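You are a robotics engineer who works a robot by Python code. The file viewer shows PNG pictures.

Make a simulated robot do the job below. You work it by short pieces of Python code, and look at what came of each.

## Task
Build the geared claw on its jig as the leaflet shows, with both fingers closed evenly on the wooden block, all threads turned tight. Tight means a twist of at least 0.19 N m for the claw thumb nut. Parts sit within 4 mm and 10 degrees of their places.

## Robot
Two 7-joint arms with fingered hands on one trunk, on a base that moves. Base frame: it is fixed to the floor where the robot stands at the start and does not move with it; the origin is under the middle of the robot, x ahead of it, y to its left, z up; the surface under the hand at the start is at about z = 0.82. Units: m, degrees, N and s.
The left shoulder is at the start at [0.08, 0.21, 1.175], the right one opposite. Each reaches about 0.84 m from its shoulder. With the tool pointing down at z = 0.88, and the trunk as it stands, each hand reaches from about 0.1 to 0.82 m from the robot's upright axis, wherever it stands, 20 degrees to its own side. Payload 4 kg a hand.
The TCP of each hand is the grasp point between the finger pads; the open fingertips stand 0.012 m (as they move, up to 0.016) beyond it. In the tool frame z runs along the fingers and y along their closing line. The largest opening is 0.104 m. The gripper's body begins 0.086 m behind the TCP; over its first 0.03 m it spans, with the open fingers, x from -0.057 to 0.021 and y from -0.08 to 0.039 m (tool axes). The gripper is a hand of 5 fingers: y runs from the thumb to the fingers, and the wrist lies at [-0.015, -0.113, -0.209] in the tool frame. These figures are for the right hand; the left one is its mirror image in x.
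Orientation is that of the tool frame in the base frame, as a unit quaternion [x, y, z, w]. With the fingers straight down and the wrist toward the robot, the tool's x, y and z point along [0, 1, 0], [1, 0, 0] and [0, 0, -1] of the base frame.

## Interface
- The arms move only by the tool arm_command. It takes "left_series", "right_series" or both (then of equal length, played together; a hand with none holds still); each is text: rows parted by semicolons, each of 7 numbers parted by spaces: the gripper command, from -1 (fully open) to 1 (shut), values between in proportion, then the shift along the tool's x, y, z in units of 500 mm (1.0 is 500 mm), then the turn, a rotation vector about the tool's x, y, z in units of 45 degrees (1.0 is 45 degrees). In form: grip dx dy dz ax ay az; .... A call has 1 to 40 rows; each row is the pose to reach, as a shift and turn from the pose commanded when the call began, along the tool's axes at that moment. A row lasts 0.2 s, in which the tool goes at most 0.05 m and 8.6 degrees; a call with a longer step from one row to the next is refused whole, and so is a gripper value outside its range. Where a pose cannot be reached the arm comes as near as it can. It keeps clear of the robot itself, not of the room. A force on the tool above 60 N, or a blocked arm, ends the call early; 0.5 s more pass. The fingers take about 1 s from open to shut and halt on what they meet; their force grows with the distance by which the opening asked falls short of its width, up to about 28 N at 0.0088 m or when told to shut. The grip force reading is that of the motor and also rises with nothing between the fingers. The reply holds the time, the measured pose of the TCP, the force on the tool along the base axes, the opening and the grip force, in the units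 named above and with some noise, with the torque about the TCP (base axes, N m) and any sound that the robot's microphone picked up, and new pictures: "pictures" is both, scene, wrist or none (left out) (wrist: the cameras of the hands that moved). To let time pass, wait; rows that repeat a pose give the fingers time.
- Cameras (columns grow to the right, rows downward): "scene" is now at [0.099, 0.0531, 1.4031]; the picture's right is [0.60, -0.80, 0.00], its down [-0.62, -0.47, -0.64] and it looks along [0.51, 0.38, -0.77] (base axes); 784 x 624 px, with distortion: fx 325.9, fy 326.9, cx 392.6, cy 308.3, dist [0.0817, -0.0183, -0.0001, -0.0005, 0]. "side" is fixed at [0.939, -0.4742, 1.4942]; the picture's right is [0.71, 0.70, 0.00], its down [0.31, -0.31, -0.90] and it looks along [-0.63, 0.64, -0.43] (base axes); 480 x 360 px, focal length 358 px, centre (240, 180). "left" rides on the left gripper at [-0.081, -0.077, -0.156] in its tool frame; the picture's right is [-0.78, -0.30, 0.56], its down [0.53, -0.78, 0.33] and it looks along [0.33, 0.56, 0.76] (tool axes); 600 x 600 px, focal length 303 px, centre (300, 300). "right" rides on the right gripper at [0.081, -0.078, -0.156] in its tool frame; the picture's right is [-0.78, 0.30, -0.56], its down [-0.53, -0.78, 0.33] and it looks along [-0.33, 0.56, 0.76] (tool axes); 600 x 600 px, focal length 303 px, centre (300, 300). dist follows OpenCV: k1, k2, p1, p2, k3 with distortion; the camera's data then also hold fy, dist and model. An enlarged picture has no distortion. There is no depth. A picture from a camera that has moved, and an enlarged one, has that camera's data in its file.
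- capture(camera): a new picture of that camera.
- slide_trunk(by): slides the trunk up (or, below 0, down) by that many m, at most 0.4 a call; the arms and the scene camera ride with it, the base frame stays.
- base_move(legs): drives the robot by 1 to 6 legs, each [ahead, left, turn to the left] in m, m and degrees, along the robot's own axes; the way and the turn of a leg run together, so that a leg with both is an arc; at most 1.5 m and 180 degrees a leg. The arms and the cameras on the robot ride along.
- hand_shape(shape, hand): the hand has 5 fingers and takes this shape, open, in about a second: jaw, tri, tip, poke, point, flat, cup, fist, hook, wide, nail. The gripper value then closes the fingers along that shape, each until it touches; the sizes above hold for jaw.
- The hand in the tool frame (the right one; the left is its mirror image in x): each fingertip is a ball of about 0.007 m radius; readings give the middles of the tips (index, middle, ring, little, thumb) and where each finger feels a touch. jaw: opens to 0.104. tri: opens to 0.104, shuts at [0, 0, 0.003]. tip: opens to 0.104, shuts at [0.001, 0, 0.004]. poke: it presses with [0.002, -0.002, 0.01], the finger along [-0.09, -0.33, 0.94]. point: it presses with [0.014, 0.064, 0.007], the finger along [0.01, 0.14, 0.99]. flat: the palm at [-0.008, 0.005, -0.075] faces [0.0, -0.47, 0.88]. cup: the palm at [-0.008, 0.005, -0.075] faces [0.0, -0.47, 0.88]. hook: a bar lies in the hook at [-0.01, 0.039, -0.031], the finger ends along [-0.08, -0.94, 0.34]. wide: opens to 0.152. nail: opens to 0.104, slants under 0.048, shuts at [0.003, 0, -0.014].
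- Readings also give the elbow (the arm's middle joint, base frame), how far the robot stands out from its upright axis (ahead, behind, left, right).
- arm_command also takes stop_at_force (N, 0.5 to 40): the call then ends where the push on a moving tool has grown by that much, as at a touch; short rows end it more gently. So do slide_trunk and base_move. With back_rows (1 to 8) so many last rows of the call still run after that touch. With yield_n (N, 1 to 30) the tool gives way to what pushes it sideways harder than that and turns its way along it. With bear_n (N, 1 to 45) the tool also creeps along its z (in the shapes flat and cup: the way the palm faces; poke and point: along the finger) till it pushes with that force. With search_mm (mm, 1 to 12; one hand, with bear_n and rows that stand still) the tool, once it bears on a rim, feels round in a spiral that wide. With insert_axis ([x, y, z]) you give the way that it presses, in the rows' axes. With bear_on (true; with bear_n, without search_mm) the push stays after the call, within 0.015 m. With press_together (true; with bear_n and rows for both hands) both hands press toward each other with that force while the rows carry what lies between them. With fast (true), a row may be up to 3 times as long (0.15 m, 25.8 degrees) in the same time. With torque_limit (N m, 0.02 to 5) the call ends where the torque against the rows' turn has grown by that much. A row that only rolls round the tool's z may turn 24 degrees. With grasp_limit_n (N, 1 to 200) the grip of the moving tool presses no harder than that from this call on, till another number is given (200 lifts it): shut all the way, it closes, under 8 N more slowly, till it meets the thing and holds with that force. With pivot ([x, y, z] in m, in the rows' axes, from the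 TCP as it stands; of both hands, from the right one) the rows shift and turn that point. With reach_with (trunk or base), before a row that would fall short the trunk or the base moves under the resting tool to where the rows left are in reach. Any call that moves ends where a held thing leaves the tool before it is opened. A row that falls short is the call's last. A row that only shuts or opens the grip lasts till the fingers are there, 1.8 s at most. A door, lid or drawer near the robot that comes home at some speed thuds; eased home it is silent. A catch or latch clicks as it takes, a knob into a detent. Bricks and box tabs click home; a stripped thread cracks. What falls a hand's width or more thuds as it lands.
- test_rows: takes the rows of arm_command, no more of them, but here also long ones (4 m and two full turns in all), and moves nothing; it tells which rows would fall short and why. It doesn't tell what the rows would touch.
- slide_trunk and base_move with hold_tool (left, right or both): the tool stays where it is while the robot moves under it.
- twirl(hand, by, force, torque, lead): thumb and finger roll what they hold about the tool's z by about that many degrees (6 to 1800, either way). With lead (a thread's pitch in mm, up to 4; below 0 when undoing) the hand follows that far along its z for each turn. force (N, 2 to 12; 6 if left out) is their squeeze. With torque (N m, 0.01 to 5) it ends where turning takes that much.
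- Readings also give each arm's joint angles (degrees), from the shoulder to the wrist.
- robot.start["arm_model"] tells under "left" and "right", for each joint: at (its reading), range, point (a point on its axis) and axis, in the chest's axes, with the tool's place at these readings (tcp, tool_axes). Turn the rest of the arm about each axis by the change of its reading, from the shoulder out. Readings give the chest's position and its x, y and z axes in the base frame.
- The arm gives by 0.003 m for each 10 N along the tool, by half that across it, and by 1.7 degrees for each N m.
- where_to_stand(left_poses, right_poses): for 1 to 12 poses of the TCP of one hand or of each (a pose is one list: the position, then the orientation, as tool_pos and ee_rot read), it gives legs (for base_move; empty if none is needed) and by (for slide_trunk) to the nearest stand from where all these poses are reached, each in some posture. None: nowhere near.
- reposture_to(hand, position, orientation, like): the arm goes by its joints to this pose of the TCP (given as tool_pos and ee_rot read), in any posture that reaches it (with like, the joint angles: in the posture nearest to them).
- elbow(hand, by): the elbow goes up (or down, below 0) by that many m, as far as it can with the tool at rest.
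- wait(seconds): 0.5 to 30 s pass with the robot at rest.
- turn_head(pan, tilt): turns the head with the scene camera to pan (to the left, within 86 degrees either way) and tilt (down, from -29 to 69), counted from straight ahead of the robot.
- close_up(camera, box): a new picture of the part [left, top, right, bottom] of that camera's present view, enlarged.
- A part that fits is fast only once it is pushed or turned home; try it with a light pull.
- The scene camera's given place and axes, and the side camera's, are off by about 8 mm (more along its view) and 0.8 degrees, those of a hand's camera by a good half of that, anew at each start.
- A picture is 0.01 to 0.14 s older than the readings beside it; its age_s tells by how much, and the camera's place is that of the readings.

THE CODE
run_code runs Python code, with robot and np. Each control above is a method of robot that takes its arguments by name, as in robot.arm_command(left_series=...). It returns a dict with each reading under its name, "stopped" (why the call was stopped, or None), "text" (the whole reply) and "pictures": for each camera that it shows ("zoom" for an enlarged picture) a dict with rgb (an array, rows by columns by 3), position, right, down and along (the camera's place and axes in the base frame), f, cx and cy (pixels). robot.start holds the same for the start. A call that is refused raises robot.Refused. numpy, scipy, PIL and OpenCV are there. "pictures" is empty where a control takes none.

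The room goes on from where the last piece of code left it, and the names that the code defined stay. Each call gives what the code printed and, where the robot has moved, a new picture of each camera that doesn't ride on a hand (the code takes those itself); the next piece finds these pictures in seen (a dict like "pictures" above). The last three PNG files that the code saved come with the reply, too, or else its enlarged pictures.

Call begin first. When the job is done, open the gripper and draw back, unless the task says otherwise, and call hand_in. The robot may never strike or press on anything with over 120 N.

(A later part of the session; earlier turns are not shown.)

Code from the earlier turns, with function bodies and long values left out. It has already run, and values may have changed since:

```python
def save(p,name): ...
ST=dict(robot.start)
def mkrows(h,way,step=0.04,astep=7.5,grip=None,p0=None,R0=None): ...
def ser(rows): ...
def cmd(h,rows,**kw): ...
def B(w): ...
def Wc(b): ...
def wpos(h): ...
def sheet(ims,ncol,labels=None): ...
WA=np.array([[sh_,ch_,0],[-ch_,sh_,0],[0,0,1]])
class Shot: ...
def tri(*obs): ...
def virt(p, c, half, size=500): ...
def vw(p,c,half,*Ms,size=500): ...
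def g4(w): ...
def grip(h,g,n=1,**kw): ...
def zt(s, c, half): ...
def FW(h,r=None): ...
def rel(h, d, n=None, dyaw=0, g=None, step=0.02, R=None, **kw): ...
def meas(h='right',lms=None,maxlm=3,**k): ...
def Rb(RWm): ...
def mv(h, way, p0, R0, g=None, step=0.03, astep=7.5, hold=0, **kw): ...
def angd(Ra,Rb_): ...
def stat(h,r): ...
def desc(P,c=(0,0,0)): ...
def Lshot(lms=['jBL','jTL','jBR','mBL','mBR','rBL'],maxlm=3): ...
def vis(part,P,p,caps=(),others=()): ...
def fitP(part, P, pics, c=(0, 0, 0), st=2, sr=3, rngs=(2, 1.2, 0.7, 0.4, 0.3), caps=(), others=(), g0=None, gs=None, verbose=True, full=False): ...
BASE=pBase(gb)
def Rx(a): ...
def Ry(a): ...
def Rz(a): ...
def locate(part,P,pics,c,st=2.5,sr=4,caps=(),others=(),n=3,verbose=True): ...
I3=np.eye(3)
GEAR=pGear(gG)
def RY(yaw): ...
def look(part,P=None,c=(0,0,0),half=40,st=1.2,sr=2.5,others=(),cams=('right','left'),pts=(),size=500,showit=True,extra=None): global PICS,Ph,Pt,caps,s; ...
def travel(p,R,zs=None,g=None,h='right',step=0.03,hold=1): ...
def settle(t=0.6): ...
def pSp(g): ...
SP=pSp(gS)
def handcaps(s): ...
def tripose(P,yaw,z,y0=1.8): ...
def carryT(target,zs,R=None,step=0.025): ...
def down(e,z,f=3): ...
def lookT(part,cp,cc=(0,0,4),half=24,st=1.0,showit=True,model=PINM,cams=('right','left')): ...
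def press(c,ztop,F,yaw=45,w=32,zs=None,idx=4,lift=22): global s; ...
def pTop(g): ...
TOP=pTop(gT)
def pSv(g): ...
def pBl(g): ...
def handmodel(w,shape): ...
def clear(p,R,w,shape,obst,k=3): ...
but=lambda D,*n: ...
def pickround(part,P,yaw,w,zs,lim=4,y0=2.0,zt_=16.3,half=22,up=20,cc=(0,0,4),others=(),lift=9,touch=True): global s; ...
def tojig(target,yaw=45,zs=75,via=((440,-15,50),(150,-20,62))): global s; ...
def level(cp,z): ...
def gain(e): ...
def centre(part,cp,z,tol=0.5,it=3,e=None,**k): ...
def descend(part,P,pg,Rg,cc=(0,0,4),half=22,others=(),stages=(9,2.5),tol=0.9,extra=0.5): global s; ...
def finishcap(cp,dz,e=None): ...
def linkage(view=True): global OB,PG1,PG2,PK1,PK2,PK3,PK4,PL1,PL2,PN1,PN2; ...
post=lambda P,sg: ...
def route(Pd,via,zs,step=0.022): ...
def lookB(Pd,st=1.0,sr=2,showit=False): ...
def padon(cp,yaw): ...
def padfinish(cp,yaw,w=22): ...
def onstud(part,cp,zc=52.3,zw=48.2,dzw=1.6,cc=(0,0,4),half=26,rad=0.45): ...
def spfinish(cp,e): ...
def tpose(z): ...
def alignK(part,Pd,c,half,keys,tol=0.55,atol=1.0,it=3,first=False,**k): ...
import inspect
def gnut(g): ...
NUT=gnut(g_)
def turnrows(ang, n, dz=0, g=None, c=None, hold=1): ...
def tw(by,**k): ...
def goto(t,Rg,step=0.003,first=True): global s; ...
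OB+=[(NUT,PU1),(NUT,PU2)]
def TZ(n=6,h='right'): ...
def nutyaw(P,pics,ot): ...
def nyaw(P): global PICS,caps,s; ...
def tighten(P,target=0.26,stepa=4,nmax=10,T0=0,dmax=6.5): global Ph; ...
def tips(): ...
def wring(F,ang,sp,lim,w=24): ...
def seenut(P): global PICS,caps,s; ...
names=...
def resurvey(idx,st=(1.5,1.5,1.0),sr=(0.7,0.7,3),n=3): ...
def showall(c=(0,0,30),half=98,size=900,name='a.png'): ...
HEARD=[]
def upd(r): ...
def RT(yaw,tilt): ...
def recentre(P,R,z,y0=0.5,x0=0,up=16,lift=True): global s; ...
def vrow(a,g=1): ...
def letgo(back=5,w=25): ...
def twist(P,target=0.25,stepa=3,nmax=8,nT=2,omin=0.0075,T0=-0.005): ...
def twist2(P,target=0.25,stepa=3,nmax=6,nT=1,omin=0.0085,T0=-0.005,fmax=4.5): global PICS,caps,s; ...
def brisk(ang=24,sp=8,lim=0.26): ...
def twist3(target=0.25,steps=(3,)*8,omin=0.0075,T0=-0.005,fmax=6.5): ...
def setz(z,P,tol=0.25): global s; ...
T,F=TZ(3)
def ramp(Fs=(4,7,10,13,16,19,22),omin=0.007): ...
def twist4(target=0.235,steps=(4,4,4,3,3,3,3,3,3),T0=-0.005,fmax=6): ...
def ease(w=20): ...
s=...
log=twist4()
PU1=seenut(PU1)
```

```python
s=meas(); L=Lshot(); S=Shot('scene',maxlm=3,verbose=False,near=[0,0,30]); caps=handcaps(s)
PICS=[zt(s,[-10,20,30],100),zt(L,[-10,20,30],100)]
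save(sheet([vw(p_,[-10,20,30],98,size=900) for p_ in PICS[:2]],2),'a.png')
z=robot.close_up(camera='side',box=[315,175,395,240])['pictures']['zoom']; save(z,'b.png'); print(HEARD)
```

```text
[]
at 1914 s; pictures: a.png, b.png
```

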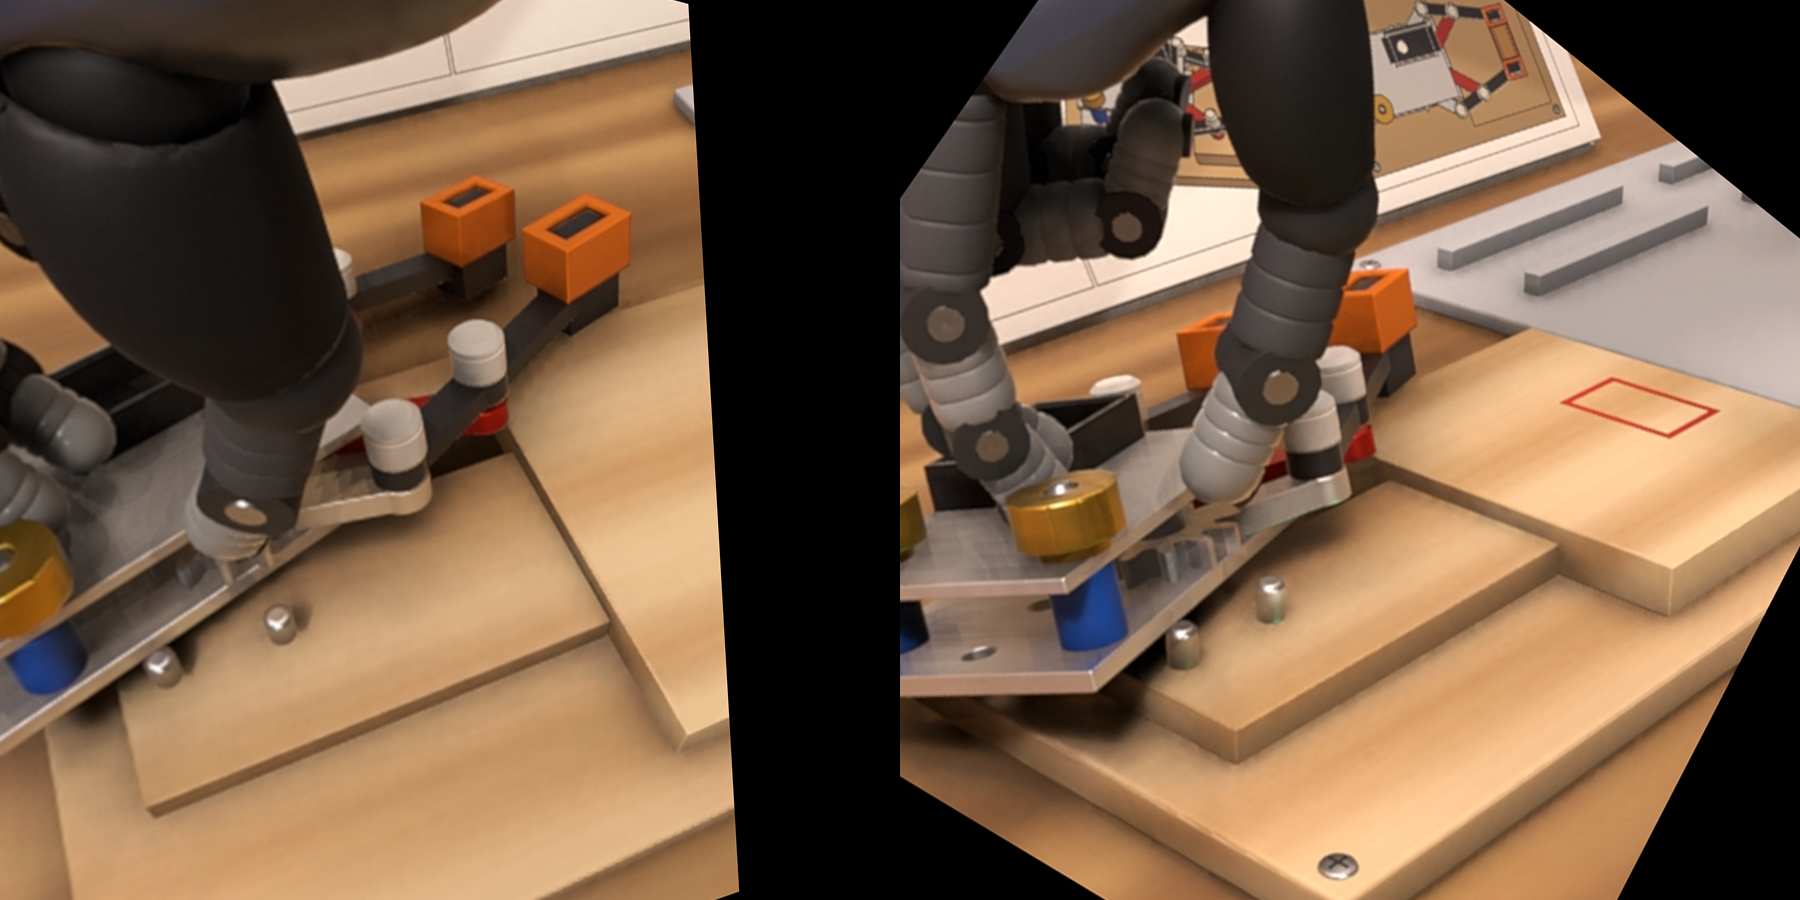

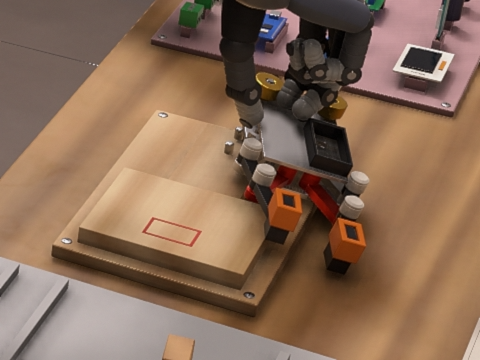

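```python
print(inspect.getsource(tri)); print(BASE[:3]); 
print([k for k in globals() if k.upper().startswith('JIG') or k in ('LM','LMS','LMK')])
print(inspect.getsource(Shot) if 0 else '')
V0=[virt(p_,[-10,20,30],98,900) for p_ in PICS]
def tri2(pix):
    A=np.zeros((3,3)); b=np.zeros(3)
    for p_,(u,v) in pix:
        d=np.array(p_['along'])+np.array(p_['right'])*(u-p_['cx'])/p_['f']+np.array(p_['down'])*(v-p_['cy'])/p_['f']; d/=np.linalg.norm(d); M=np.eye(3)-np.outer(d,d); A+=M; b+=M@np.array(p_['position'])
    return Wc(np.linalg.solve(A,b))
for n,a,b in (('stud2',(5,560),(163,487)),('cap3',(476,335),(440,358)),('pad2',(578,218),(470,282)),('peg1',(162,657),(283,630)),('peg2',(280,614),(370,585))):
    print(n,tri2([(V0[0],a),(V0[1],b)]).round(1))
```

```text
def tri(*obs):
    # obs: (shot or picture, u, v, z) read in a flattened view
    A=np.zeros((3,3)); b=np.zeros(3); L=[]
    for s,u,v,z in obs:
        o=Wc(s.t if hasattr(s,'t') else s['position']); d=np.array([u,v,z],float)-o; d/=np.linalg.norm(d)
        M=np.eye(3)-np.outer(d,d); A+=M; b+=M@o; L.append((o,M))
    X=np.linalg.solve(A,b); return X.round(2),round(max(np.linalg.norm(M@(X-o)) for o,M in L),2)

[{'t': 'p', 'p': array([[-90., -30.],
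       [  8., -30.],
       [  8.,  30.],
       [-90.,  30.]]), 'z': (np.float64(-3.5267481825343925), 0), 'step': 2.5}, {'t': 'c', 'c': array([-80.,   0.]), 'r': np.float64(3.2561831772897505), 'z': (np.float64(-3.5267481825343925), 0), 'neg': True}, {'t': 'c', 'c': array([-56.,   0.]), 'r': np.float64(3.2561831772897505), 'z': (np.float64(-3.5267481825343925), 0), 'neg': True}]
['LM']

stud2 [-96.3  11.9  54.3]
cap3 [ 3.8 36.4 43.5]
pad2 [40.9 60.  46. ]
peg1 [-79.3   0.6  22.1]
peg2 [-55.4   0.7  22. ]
at 1914 s; pictures: none, as the robot has not moved
```

```python
PB0=OB[0][1]; OB0=list(OB); print(desc(PB0))
# parts relative to the base plate (design frame)
PBd=(Rz(-1.3),np.array([-0.2,-1.3,19.2]))
def relto(P,Q): return (Q[0].T@P[0],Q[0].T@(P[1]-Q[1]))
def comp(Q,P): return (Q[0]@P[0],Q[0]@P[1]+Q[1])
def moved(part,R,t):
    out=[]
    for q in part:
        q=dict(q); q['z']=(q['z'][0]+t[2],q['z'][1]+t[2])
        if q['t']=='p': q['p']=q['p']@R[:2,:2].T+t[:2]
        else: q['c']=R[:2,:2]@q['c']+t[:2]
        out.append(q)
    return out
print(SP)
STACK=BASE[:3]+moved(TOP,Rz(-0.1),np.array([-0.7,0.2,14.6]))+moved(NUT,Rz(28),np.array([-74.1,22,20.25]))+moved(NUT,Rz(0),np.array([-74.1,-22,20.15]))+moved(SP[:1],I3,np.array([-74.1,22,0.2]))+moved(SP[:1],I3,np.array([-74.1,-22,0.2]))
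best=[]
for yaw in (16,20,24,28):
  for roll in (-14,-10,-6):
    for pit in (0,4):
        R=Rz(yaw)@Ry(pit)@Rx(roll); t=np.array([-96.3,11.9,54.3])-R@np.array([-74.1,-22,30.55])
        Q=fitP(STACK,(R,t),PICS,(-74,-22,25),2,4,(3,2,1.2,0.7,0.4),caps,(),verbose=False,full=True); best.append((Q[2],Q[0]))
best.sort(key=lambda b:-b[0]); print([round(b[0],2) for b in best[:8]]); PA=best[0][1]; print(desc(PA))
save(sheet([vw(p_,[-55,35,30],70,vis(STACK,PA,p_,caps),size=800) for p_ in PICS],2),'a.png')
```

```text
at [-0.23 -1.27 18.67] yaw -1.16 up [0.005 0.    1.   ]
[{'t': 'c', 'c': array([0., 0.]), 'r': np.float64(6.433219711543286), 'z': (0, np.float64(13.981794841870924))}, {'t': 'c', 'c': array([0., 0.]), 'r': np.float64(3.3261703737275647), 'z': (0, np.float64(13.981794841870924)), 'neg': True, 'bot': False}]
[np.float64(0.42), np.float64(0.41), np.float64(0.41), np.float64(0.41), np.float64(0.31), np.float64(0.28), np.float64(0.24), np.float64(0.24)]
at [-36.17  49.74  15.39] yaw 20.34 up [-0.002  0.239  0.971]
at 1914 s; pictures: a.png
```

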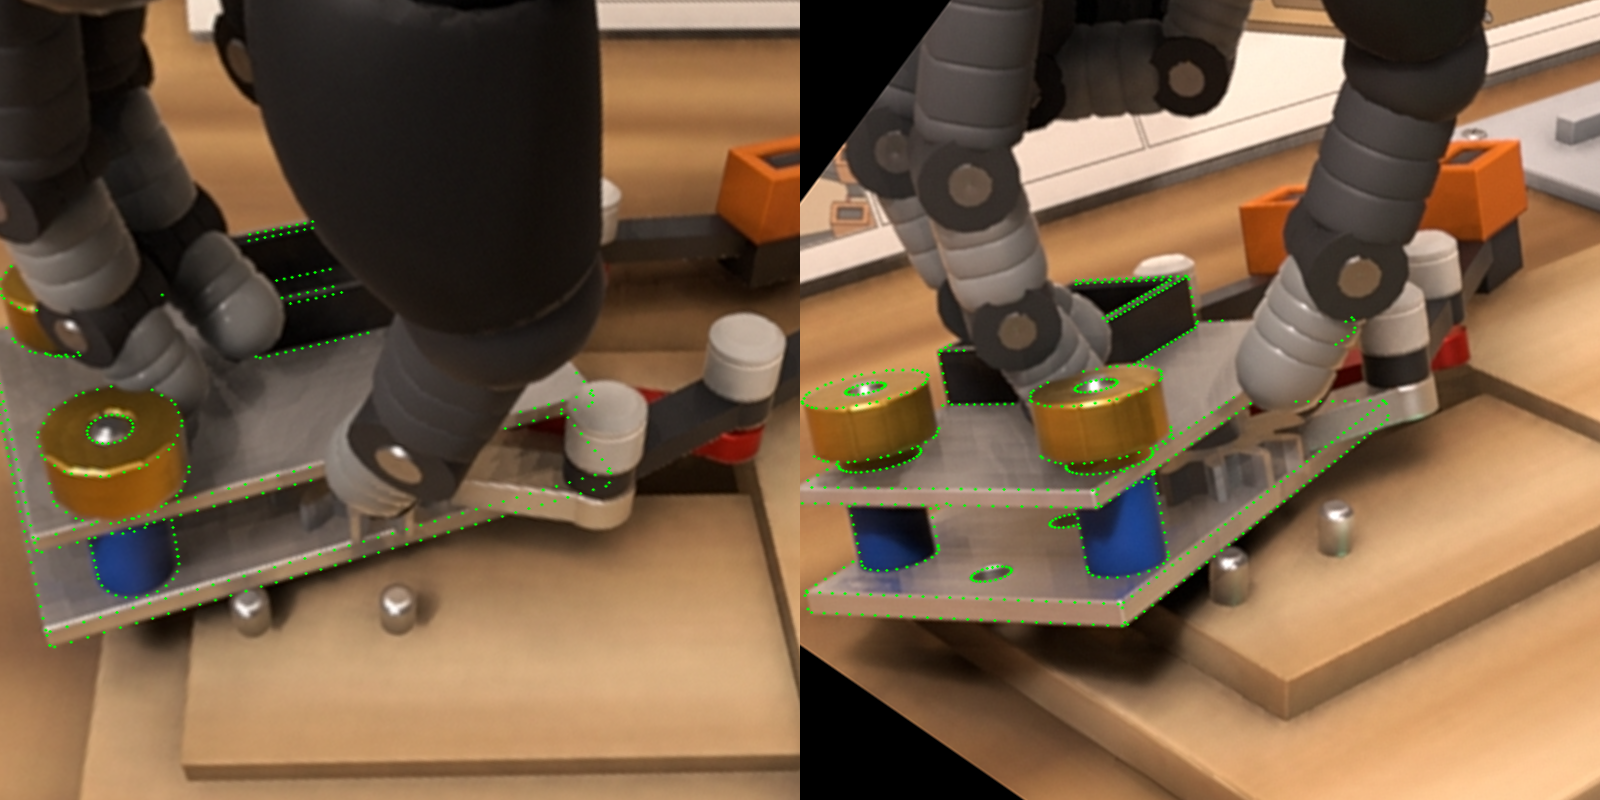

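```python
r=rel('right',[0,0,4],n=6,hold=2); stat('right',r)
r=rel('right',[0,0,8],n=6,hold=2); stat('right',r)
r=rel('right',[0,0,45],step=0.006,hold=1); stat('right',r)
travel([-40,60,135],RY(20)); settle(0.8)
s=meas(); L=Lshot(); caps=handcaps(s); c0=[-30,45,25]
PICS=[zt(s,c0,105),zt(L,c0,105)]
PA=locate(STACK,PA,PICS,(-40,0,10),2,3,caps); print(desc(PA))
save(sheet([vw(p_,c0,103,vis(STACK,PA,p_,caps),size=900) for p_ in PICS],2),'a.png')
S=Shot('scene',maxlm=3,verbose=False,near=c0)
z=robot.close_up(camera='side',box=[315,175,395,240])['pictures']['zoom']; save(z,'b.png')
```

```text
F [-0.5 -0.2 -0.3] T [ 0.04 -0.04 -0.03] open 0.0196 gf 0.0 touch [] z [-73.4  21.8  54.4] 
  F [0.3 0.1 0. ] T [-0.03 -0.   -0.01] open 0.0197 gf 0.0 touch [] z [-73.1  22.8  63. ] 
  F [-0.1 -0.2 -1.1] T [0.04 0.01 0.  ] open 0.0197 gf 0.1 touch [] z [-74.4  21.9 108.3] 
right t=1921 W [-40.8  60.9 134.9] yaw 20.0 z [ 0.001 -0.001 -1.   ] F [-0.3  0.1  0.4] T [-0.01 -0.02  0.01] open 0.0197 gf 0.1 | stop: None
  locate [0.42 0.42 0.42] moved [-0.01 -1.03  0.37] [0.12 0.53 1.53]
at [-36.62  49.73  15.44] yaw 21.90 up [0.    0.237 0.971]
at 1922 s; pictures: scene, side, a.png, b.png
```

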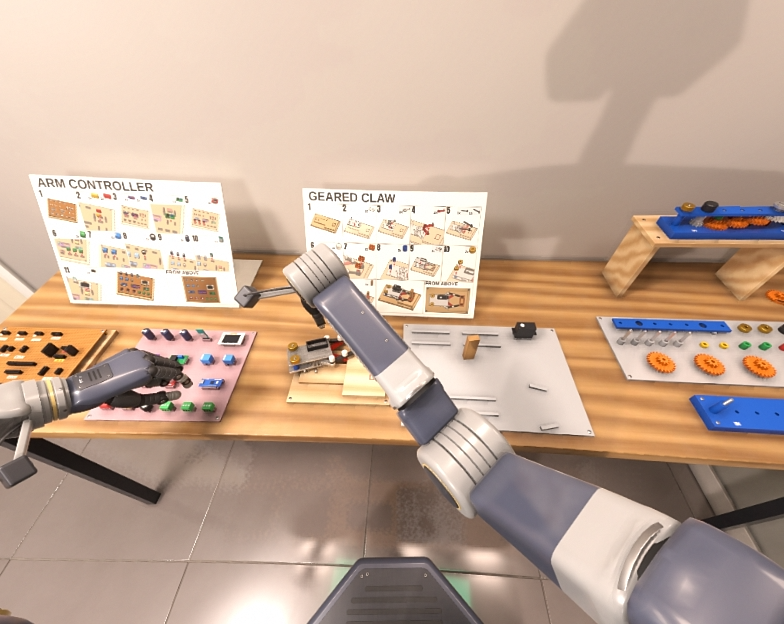

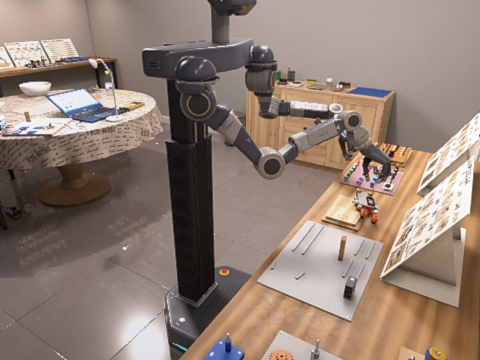

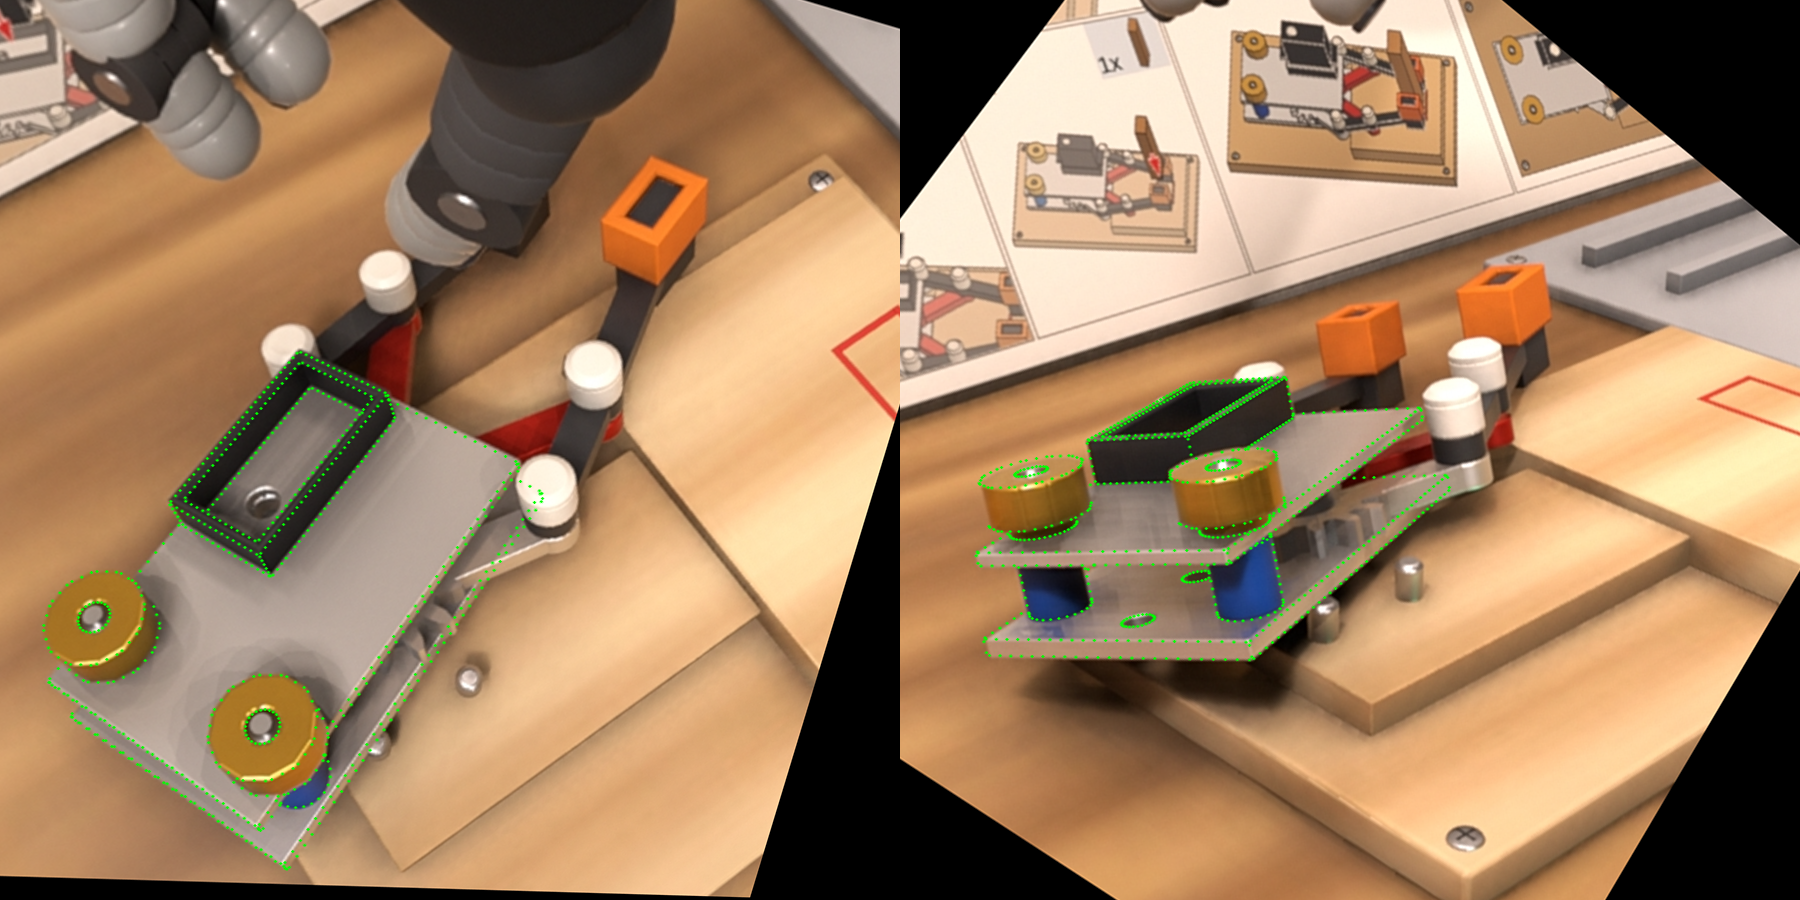

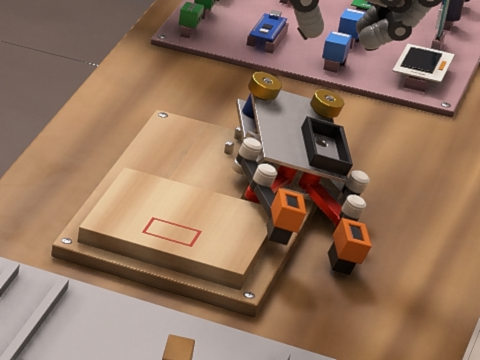

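```python
REL=[(pa,relto(P,PBd)) for pa,P in OB0]
def asm(P): return [(pa,comp(P,Q)) for pa,Q in REL]
r=grip('right',g4(52),6); print(tips(),ST['right_opening'])
r=grip('right',g4(66),4); print(tips(),ST['right_opening'])
AO={n:o for n,o in zip(names,asm(PA))}
Rg=PA[0]@RY(0)
for ux in (-38,-42,-46):
    pg=PA[0]@np.array([ux,0,17.0])+PA[1]
    print(ux,pg.round(1),[clear(pg+PA[0][:,2]*d,Rg,66,'tri',AO,3) for d in (0,8,16,25)],'closed',clear(pg,Rg,52,'tri',but(AO,'top'),4))
print(GEAR[0]['z'],np.linalg.norm(GEAR[0]['p'],axis=1).max() if GEAR[0]['t']=='p' else GEAR[0], [q['z'] for q in GEAR])
pg=PA[0]@np.array([-42,0,17.0])+PA[1]
rows=mkrows('right',[(B(pg+PA[0][:,2]*50),Rb(Rg)),(B(pg),Rb(Rg)),(B(pg+[0,0,30]),Rb(Rg)),(B([-42,0,60]),Rb(RY(0))),(B([-42,0,36]),Rb(RY(0)))],0.03,7.5)
print(robot.test_rows(right_series=ser(rows))['text'][:300])
```

```text
[[8.2, 32.8, 4.1], [-9.2, 33.6, 4.2], [0.1, -34.0, 1.9]] 0.051
[[8.4, 39.4, 4.0], [-9.6, 39.7, 4.0], [-0.4, -41.2, 2.4]] 0.0664
-38 [-71.7  39.6  35.4] [[('gear1', -0.9), ('gear2', -0.6), ('top', 4.5)], [('top', 4.5), ('gear1', 5.5), ('gear2', 7.3)], [('top', 4.6), ('gear1', 7.1), ('nut1', 9.8)], [('top', 5.9), ('nut1', 9.8), ('gear1', 12.9)]] closed [('gear1', -1.0), ('gear2', -0.8), ('base', 5.5), ('nut1', 8.8)]
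-42 [-75.4  38.2  35.8] [[('gear1', -0.9), ('gear2', 1.5), ('top', 4.4)], [('top', 4.5), ('nut1', 5.8), ('gear1', 5.9)], [('top', 4.6), ('nut1', 5.9), ('gear1', 7.8)], [('top', 5.9), ('nut1', 5.9), ('base', 13.2)]] closed [('gear1', -0.9), ('gear2', -0.8), ('nut1', 4.8), ('base', 5.5)]
-46 [-79.1  36.7  36.1] [[('gear1', -0.9), ('nut1', 1.8), ('gear2', 3.6)], [('nut1', 1.9), ('top', 4.5), ('sp1', 6.7)], [('nut1', 1.9), ('top', 4.6), ('sp1', 7.5)], [('nut1', 1.9), ('top', 5.8), ('base', 9.2)]] closed [('gear1', -0.9), ('gear2', -0.7), ('nut1', 1.9), ('sp1', 4.2)]
(0, np.float64(5.736381351730963)) 17.338532496257603 [(0, np.float64(5.736381351730963)), (np.float64(5.736381351730963), np.float64(13.747116422537022)), (0, np.float64(13.747116422537022)), (0, np.float64(5.736381351730963)), (0, np.float64(5.736381351730963)), (np.float64(5.736381351730963), np.float64(16.916085892770464)), (np.float64(16.916085892770464), np.float64(17.916085892770464))]
every row is in reach
right fingertips at the last pose, as now bent (base frame): [[0.451, 0.671, 0.853], [0.455, 0.654, 0.853], [0.412, 0.627, 0.913], [0.415, 0.616, 0.919], [0.374, 0.644, 0.854]]
at 1925 s; pictures: scene, side
```

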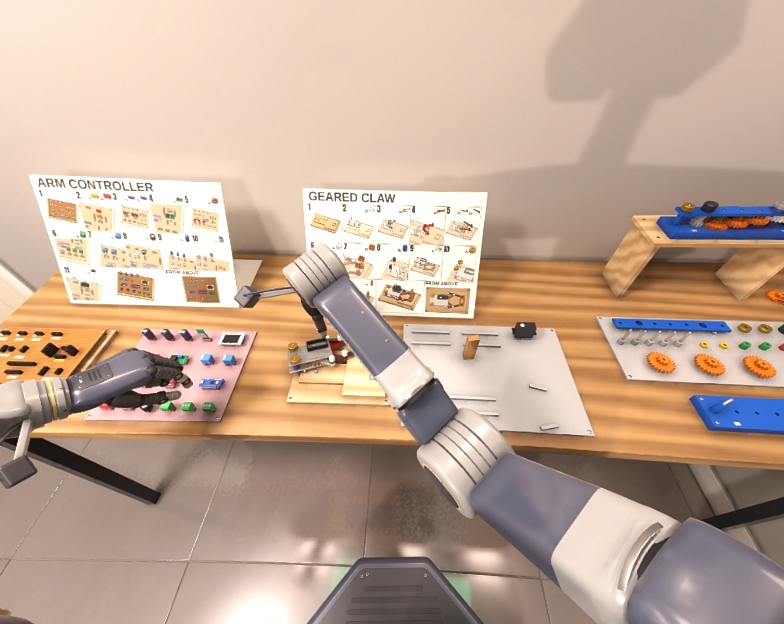

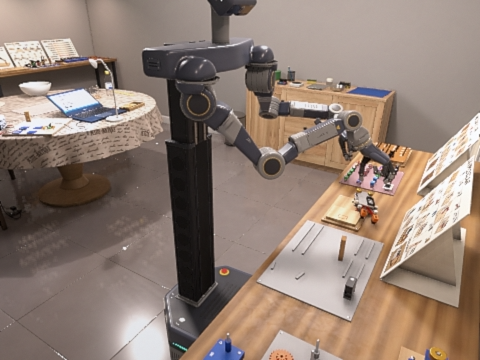

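```python
nA=PA[0][:,2]; Rg=PA[0]@RY(0)@Rx(-2); pg=PA[0]@np.array([-42,0.4,17.3])+PA[1]
r=mv('right',[(pg+nA*70,Rg),(pg+nA*40,Rg)],s.p,s.Rt,step=0.008,astep=5,hold=1,stop_at_force=3); settle(0.5)
def lookA(P,half=62,c=(-42,0,12),st=1.0,sr=1.5,showit=True,cams=('right','left')):
    return look(STACK,P,c,half,st=st,sr=sr,others=(),showit=showit,size=750,cams=cams)
PA=lookA(PA,showit=False); nA=PA[0][:,2]; Rg=PA[0]@RY(0)@Rx(-2); pg=PA[0]@np.array([-42,0.4,17.3])+PA[1]
print('off',(PA[0].T@(s.p-pg)).round(2))
r=mv('right',[(pg+nA*34,Rg),(pg+nA*20,Rg)],s.p,s.Rt,step=0.003,astep=5,hold=1,stop_at_force=2); settle(0.5)
PA=lookA(PA); print('off',(PA[0].T@(s.p-pg)).round(2),angd(s.Rt,Rg))
```

```text
locate [0.52 0.52 0.52] moved [ 0.1   0.12 -0.12] [-0.13 -0.04  0.1 ]
  ['jBL', 'rBL', 'rTL'] in tool [ 0.67 -1.17 44.12] [ 0.     0.035 -0.999] | W at [-36.53  49.89  15.31] yaw 21.99 up [-0.001  0.239  0.971]
off [ 0.69 -0.79 38.84]
  locate [0.52 0.52 0.52] moved [-0.08  0.02 -0.03] [-0.07  0.08  0.04]
  ['jBL', 'rBL', 'rTL'] in tool [ 0.1  -2.35 25.38] [-0.001  0.036 -0.999] | W at [-36.64  49.92  15.22] yaw 22.03 up [0.001 0.241 0.971]
off [ 0.03  1.1  20.13] [-0.0262  0.0204 -0.1233]
at 1931 s; pictures: scene, side, a.png
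```

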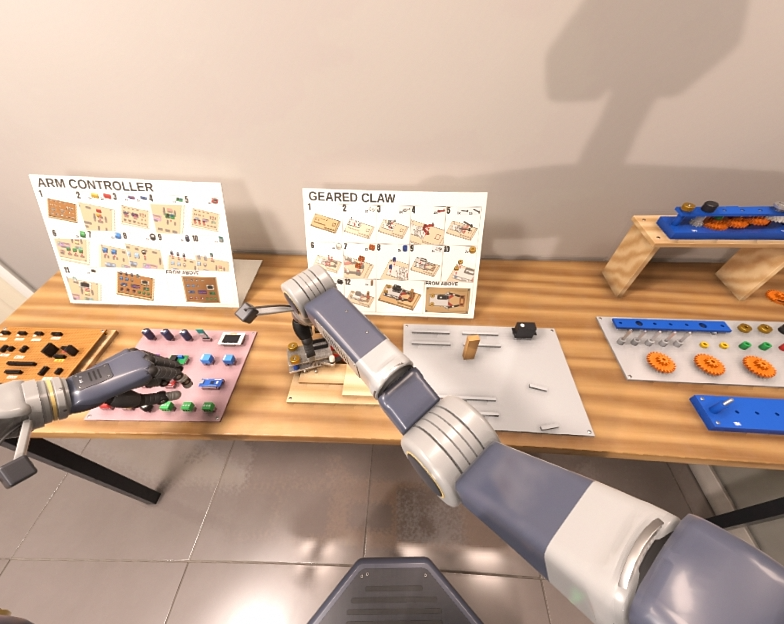

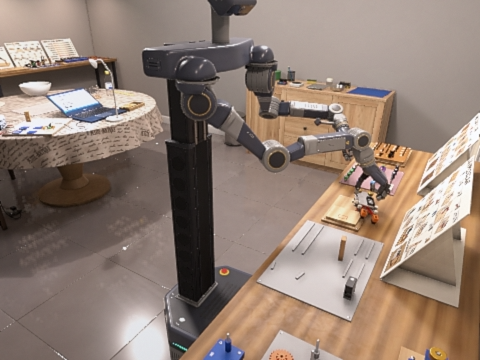

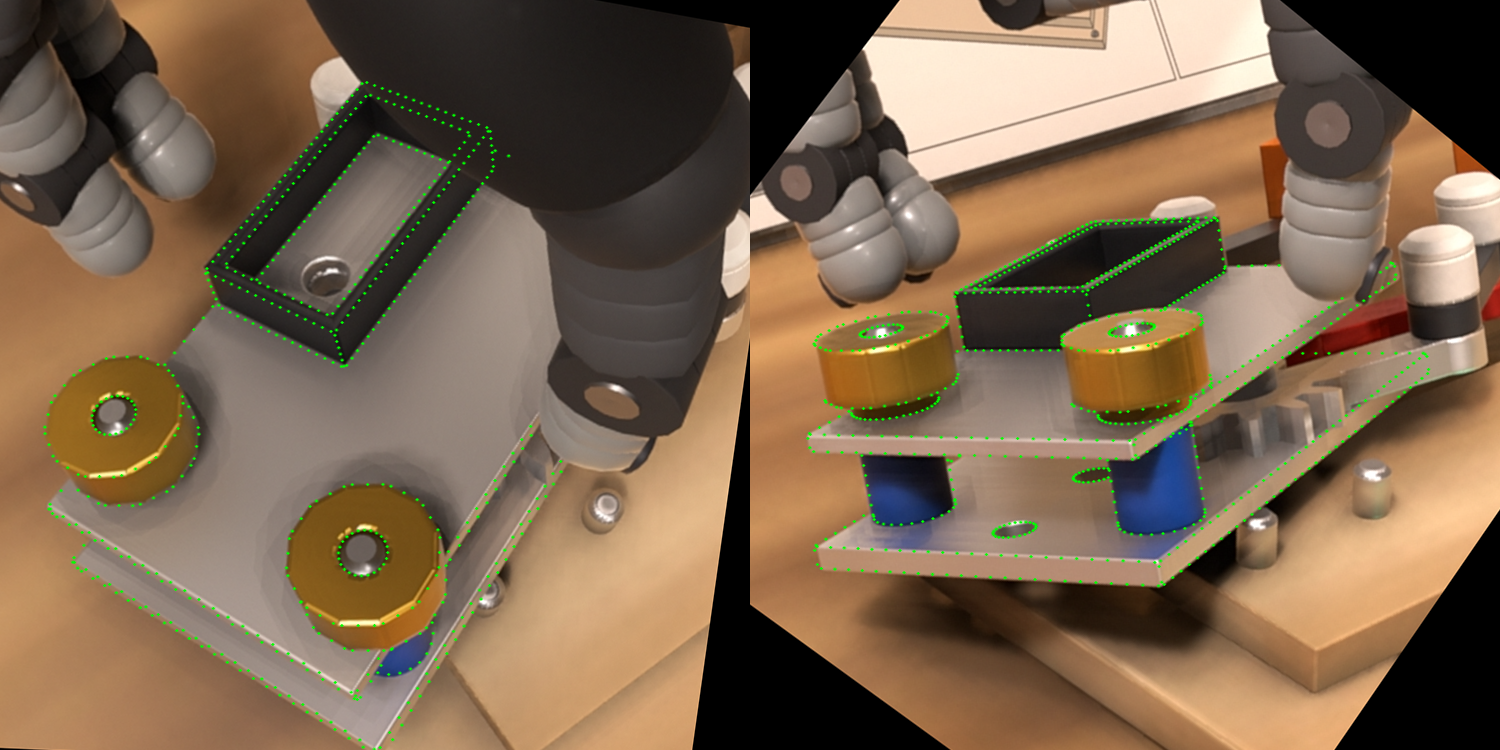

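```python
def gpeg(g): return [dict(t='c',c=np.zeros(2),r=g[0],z=(0,g[1]),top=False,n=16),dict(t='c',c=np.zeros(2),r=g[2],z=(g[1],g[3]),bot=False,side=False,n=12)]
L=Lshot(); PP=[zt(s,[-68,0,19],24),zt(L,[-68,0,19],24)]; PEGS=[]
for c in ((-79.6,0.4),(-55.6,0.4)):
    Q,g_,sc=fitP(gpeg,(I3,np.r_[c,15.6]),PP,(0,0,3),(1,1,0.3),0,(1.2,0.8,0.5,0.35),caps,[(STACK,PA)],g0=[2.7,5.5,1.5,7.0],gs=0.4,full=True); PEGS.append((gpeg(g_),Q)); print(Q[1].round(2),g_.round(2),sc)
save(sheet([vw(p_,[-68,0,19],21,np.vstack([vis(a,b,p_,caps,[(STACK,PA)]) for a,b in PEGS]),size=500) for p_ in PP],2),'b.png')
r=mv('right',[(pg+nA*18-PA[0][:,1]*(-0.4),Rg),(pg+nA*3-PA[0][:,1]*(-0.4),Rg)],s.p,s.Rt,step=0.0015,hold=1,stop_at_force=1.5); r=settle(0.5); stat('right',r)
PA=lookA(PA,showit=False); print('off',(PA[0].T@(s.p-pg)).round(2),angd(s.Rt,Rg)); assert not r['stopped']
d=PA[0].T@(s.p-pg)
r=mv('right',[(s.p-nA*d[2],Rg)],s.p,s.Rt,step=0.0008,hold=2,stop_at_force=1.5); r=settle(0.5); stat('right',r)
PA=lookA(PA); print('off',(PA[0].T@(s.p-pg)).round(2),angd(s.Rt,Rg))
```

```text
fitP [-0.16 -0.13 -0.03  0.    0.    0.  ] [3.03 5.5  1.29 7.17] score [0.7  0.47] [15, 27]
[-79.76   0.27  15.57] [3.03 5.5  1.29 7.17] 0.5846632183299654
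  fitP [-0.19 -0.36 -0.18  0.    0.    0.  ] [3.06 5.5  1.59 7.13] score [0.79 0.46] [27, 27]
[-55.79   0.04  15.42] [3.06 5.5  1.59 7.13] 0.6222188663771558
  F [-0.4  0.1 -0.2] T [0.03 0.02 0.  ] open 0.0664 gf 0.0 touch [] z [-74.7  40.   38.6] 
  locate [0.52 0.52 0.52] moved [-0.04 -0.08  0.07] [ 0.   -0.02 -0.03]
  ['jBL', 'rTL', 'rTR'] in tool [ 0.63 -1.09  8.3 ] [-0.003  0.033 -0.999] | W at [-36.67  49.82  15.3 ] yaw 22.00 up [0.    0.241 0.971]
off [0.48 0.41 3.05] [-0.0853 -0.0624  0.3663]
  F [-0.2  0.   0.5] T [-0.01  0.04 -0.03] open 0.0664 gf 0.0 touch [] z [-74.6  39.3  35.5] 
  locate [0.5 0.5 0.5] moved [ 0.09  0.21 -0.13] [-0.05  0.04  0.08]
  ['jBL', 'rBL', 'rTL'] in tool [ 0.36 -0.79  5.76] [-0.     0.033 -0.999] | W at [-36.6   50.07  15.13] yaw 22.08 up [0.001 0.241 0.97 ]
off [0.41 0.37 0.42] [-0.1883 -0.0153 -0.1586]
at 1937 s; pictures: scene, side, b.png, a.png
```

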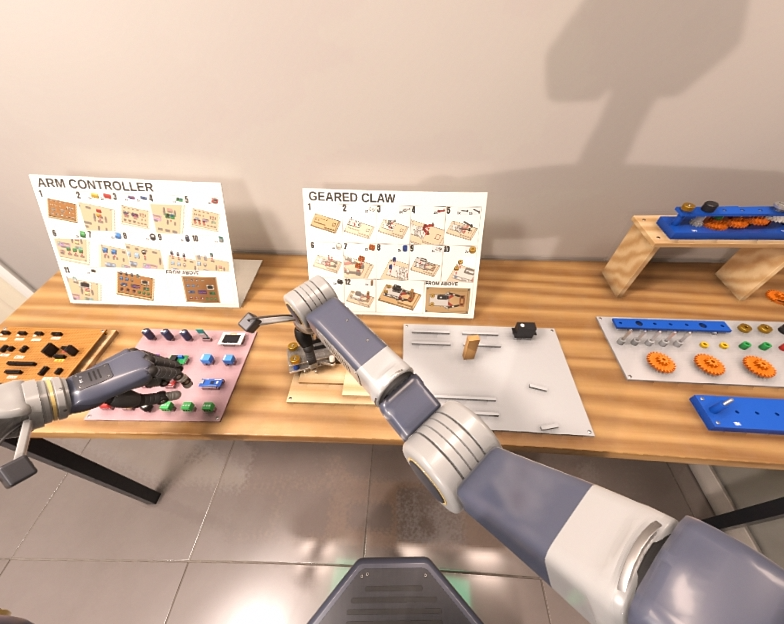

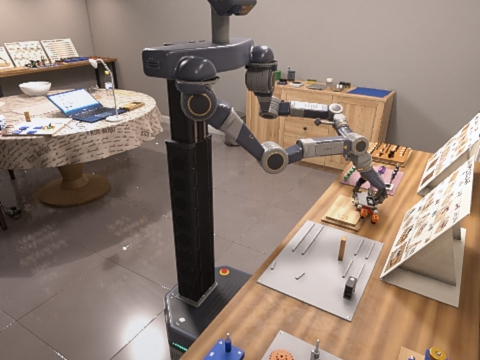

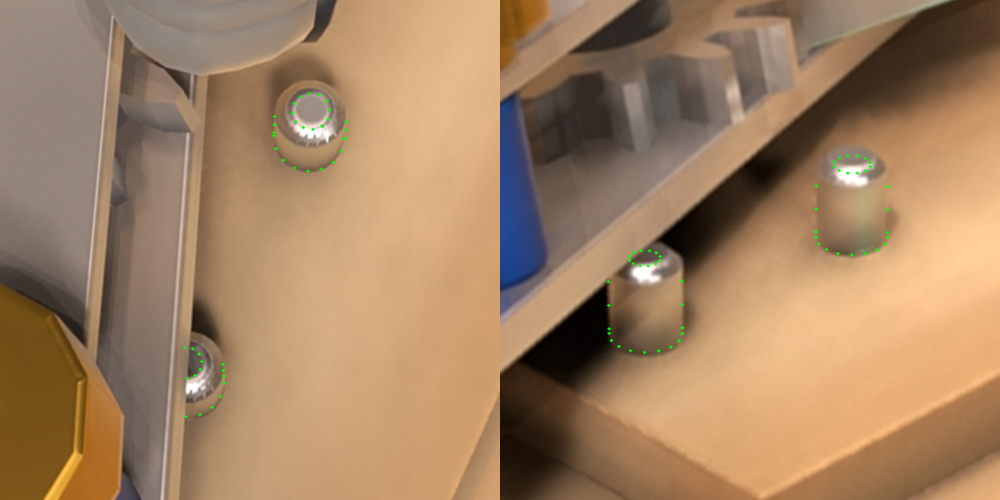

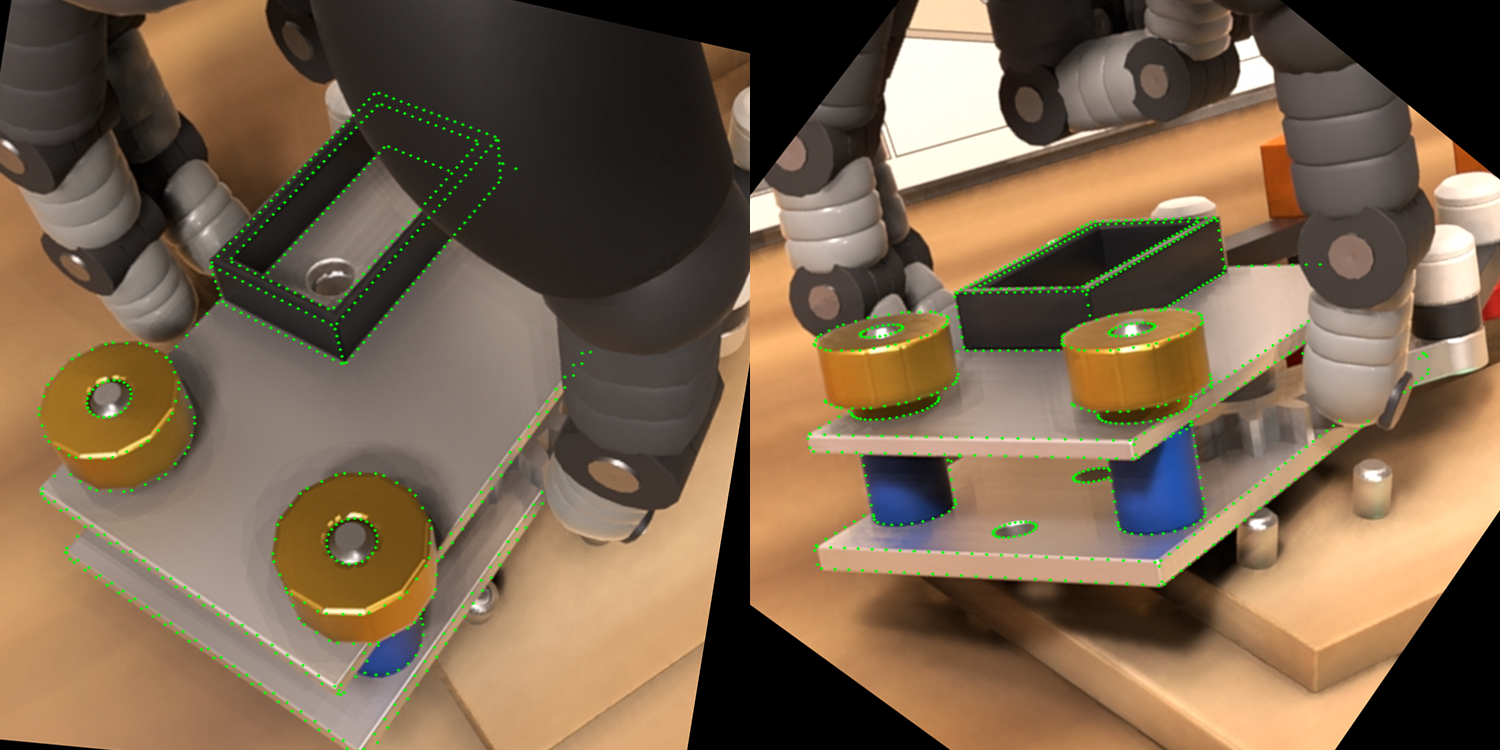

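```python
r=mv('right',[(s.p-nA*0.9,Rg)],s.p,s.Rt,step=0.0005,hold=2); r=settle(0.5); stat('right',r)
T0,F0=TZ(6); print(T0,F0)
for F in (4,7,10):
    r=grip('right',1,2,grasp_limit_n=F); stat('right',r); print('   ',tips())
PA=lookA(PA,showit=False)
r=rel('right',[0,0,5],n=5,hold=2); stat('right',r); r=settle(0.6); stat('right',r)
PA=lookA(None,st=1.5,sr=2.5); T,F=TZ(6); print(T-T0,F-F0)
```

```text
F [-0.2 -0.2  0.1] T [-0.02  0.01 -0.02] open 0.0664 gf 0.0 touch [] z [-75.6  40.6  35. ] 
[-0.0053  0.0064 -0.0017] [-0.1186  0.1485 -0.0833]
  F [-0.1  0.7  0.2] T [ 0.01 -0.02 -0.02] open 0.0479 gf 0.0 touch [(1, [-7.2, 24.7, 8.5])] z [-75.4  39.9  33.1] 
    [[8.2, 26.5, 5.3], [-7.7, 27.2, 5.8], [1.1, -42.6, 2.4]]
  F [-0.3 -0.1 -0.1] T [ 0.   -0.03  0.  ] open 0.0487 gf 0.0 touch [] z [-75.4  39.6  32.9] 
    [[10.0, 18.6, 5.9], [-8.3, 25.7, 4.3], [-1.4, -46.7, 3.5]]
  F [-0.3  0.1 -0.1] T [-0.04 -0.    0.  ] open 0.0497 gf 0.1 touch [(1, [-8.1, 16.8, 10.0])] z [-75.4  40.   33.5] 
    [[9.2, 17.7, 3.7], [-8.2, 18.6, 6.2], [-0.1, -51.7, 1.7]]
  locate [0.15 0.15 0.11] moved [-0.27  2.93 -0.56] [-0.64 -1.03  4.23]
  ['jBL', 'rTL', 'rTR'] in tool [-0.3   0.77  4.23] [ 0.024  0.065 -0.998] | W at [-37.64  55.67  15.1 ] yaw 26.23 up [-0.035  0.251  0.967]
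  F [ 0.1  0.3 -2.8] T [0.04 0.   0.06] open 0.0481 gf 10.2 touch [(1, [-4.6, 13.0, 10.4])] z [-75.3  41.3  38. ] 
  F [ 0.2  0.8 -2.5] T [0.05 0.02 0.1 ] open 0.0481 gf 9.7 touch [(1, [-5.1, 12.9, 11.7])] z [-75.2  41.2  37.9] 
  locate [0.14 0.14 0.11] moved [-3.52 -0.74  2.73] [-13.26   2.17   3.38]
  ['jBL', 'rTL', 'rTR'] in tool [3.46 0.95 1.75] [-0.076  0.268 -0.96 ] | W at [-42.48  53.3   16.9 ] yaw 28.06 up [-0.022  0.466  0.884]
[0.0495 0.0207 0.0783] [ 0.0617  0.328  -2.6667]
at 1949 s; pictures: scene, side, a.png
```

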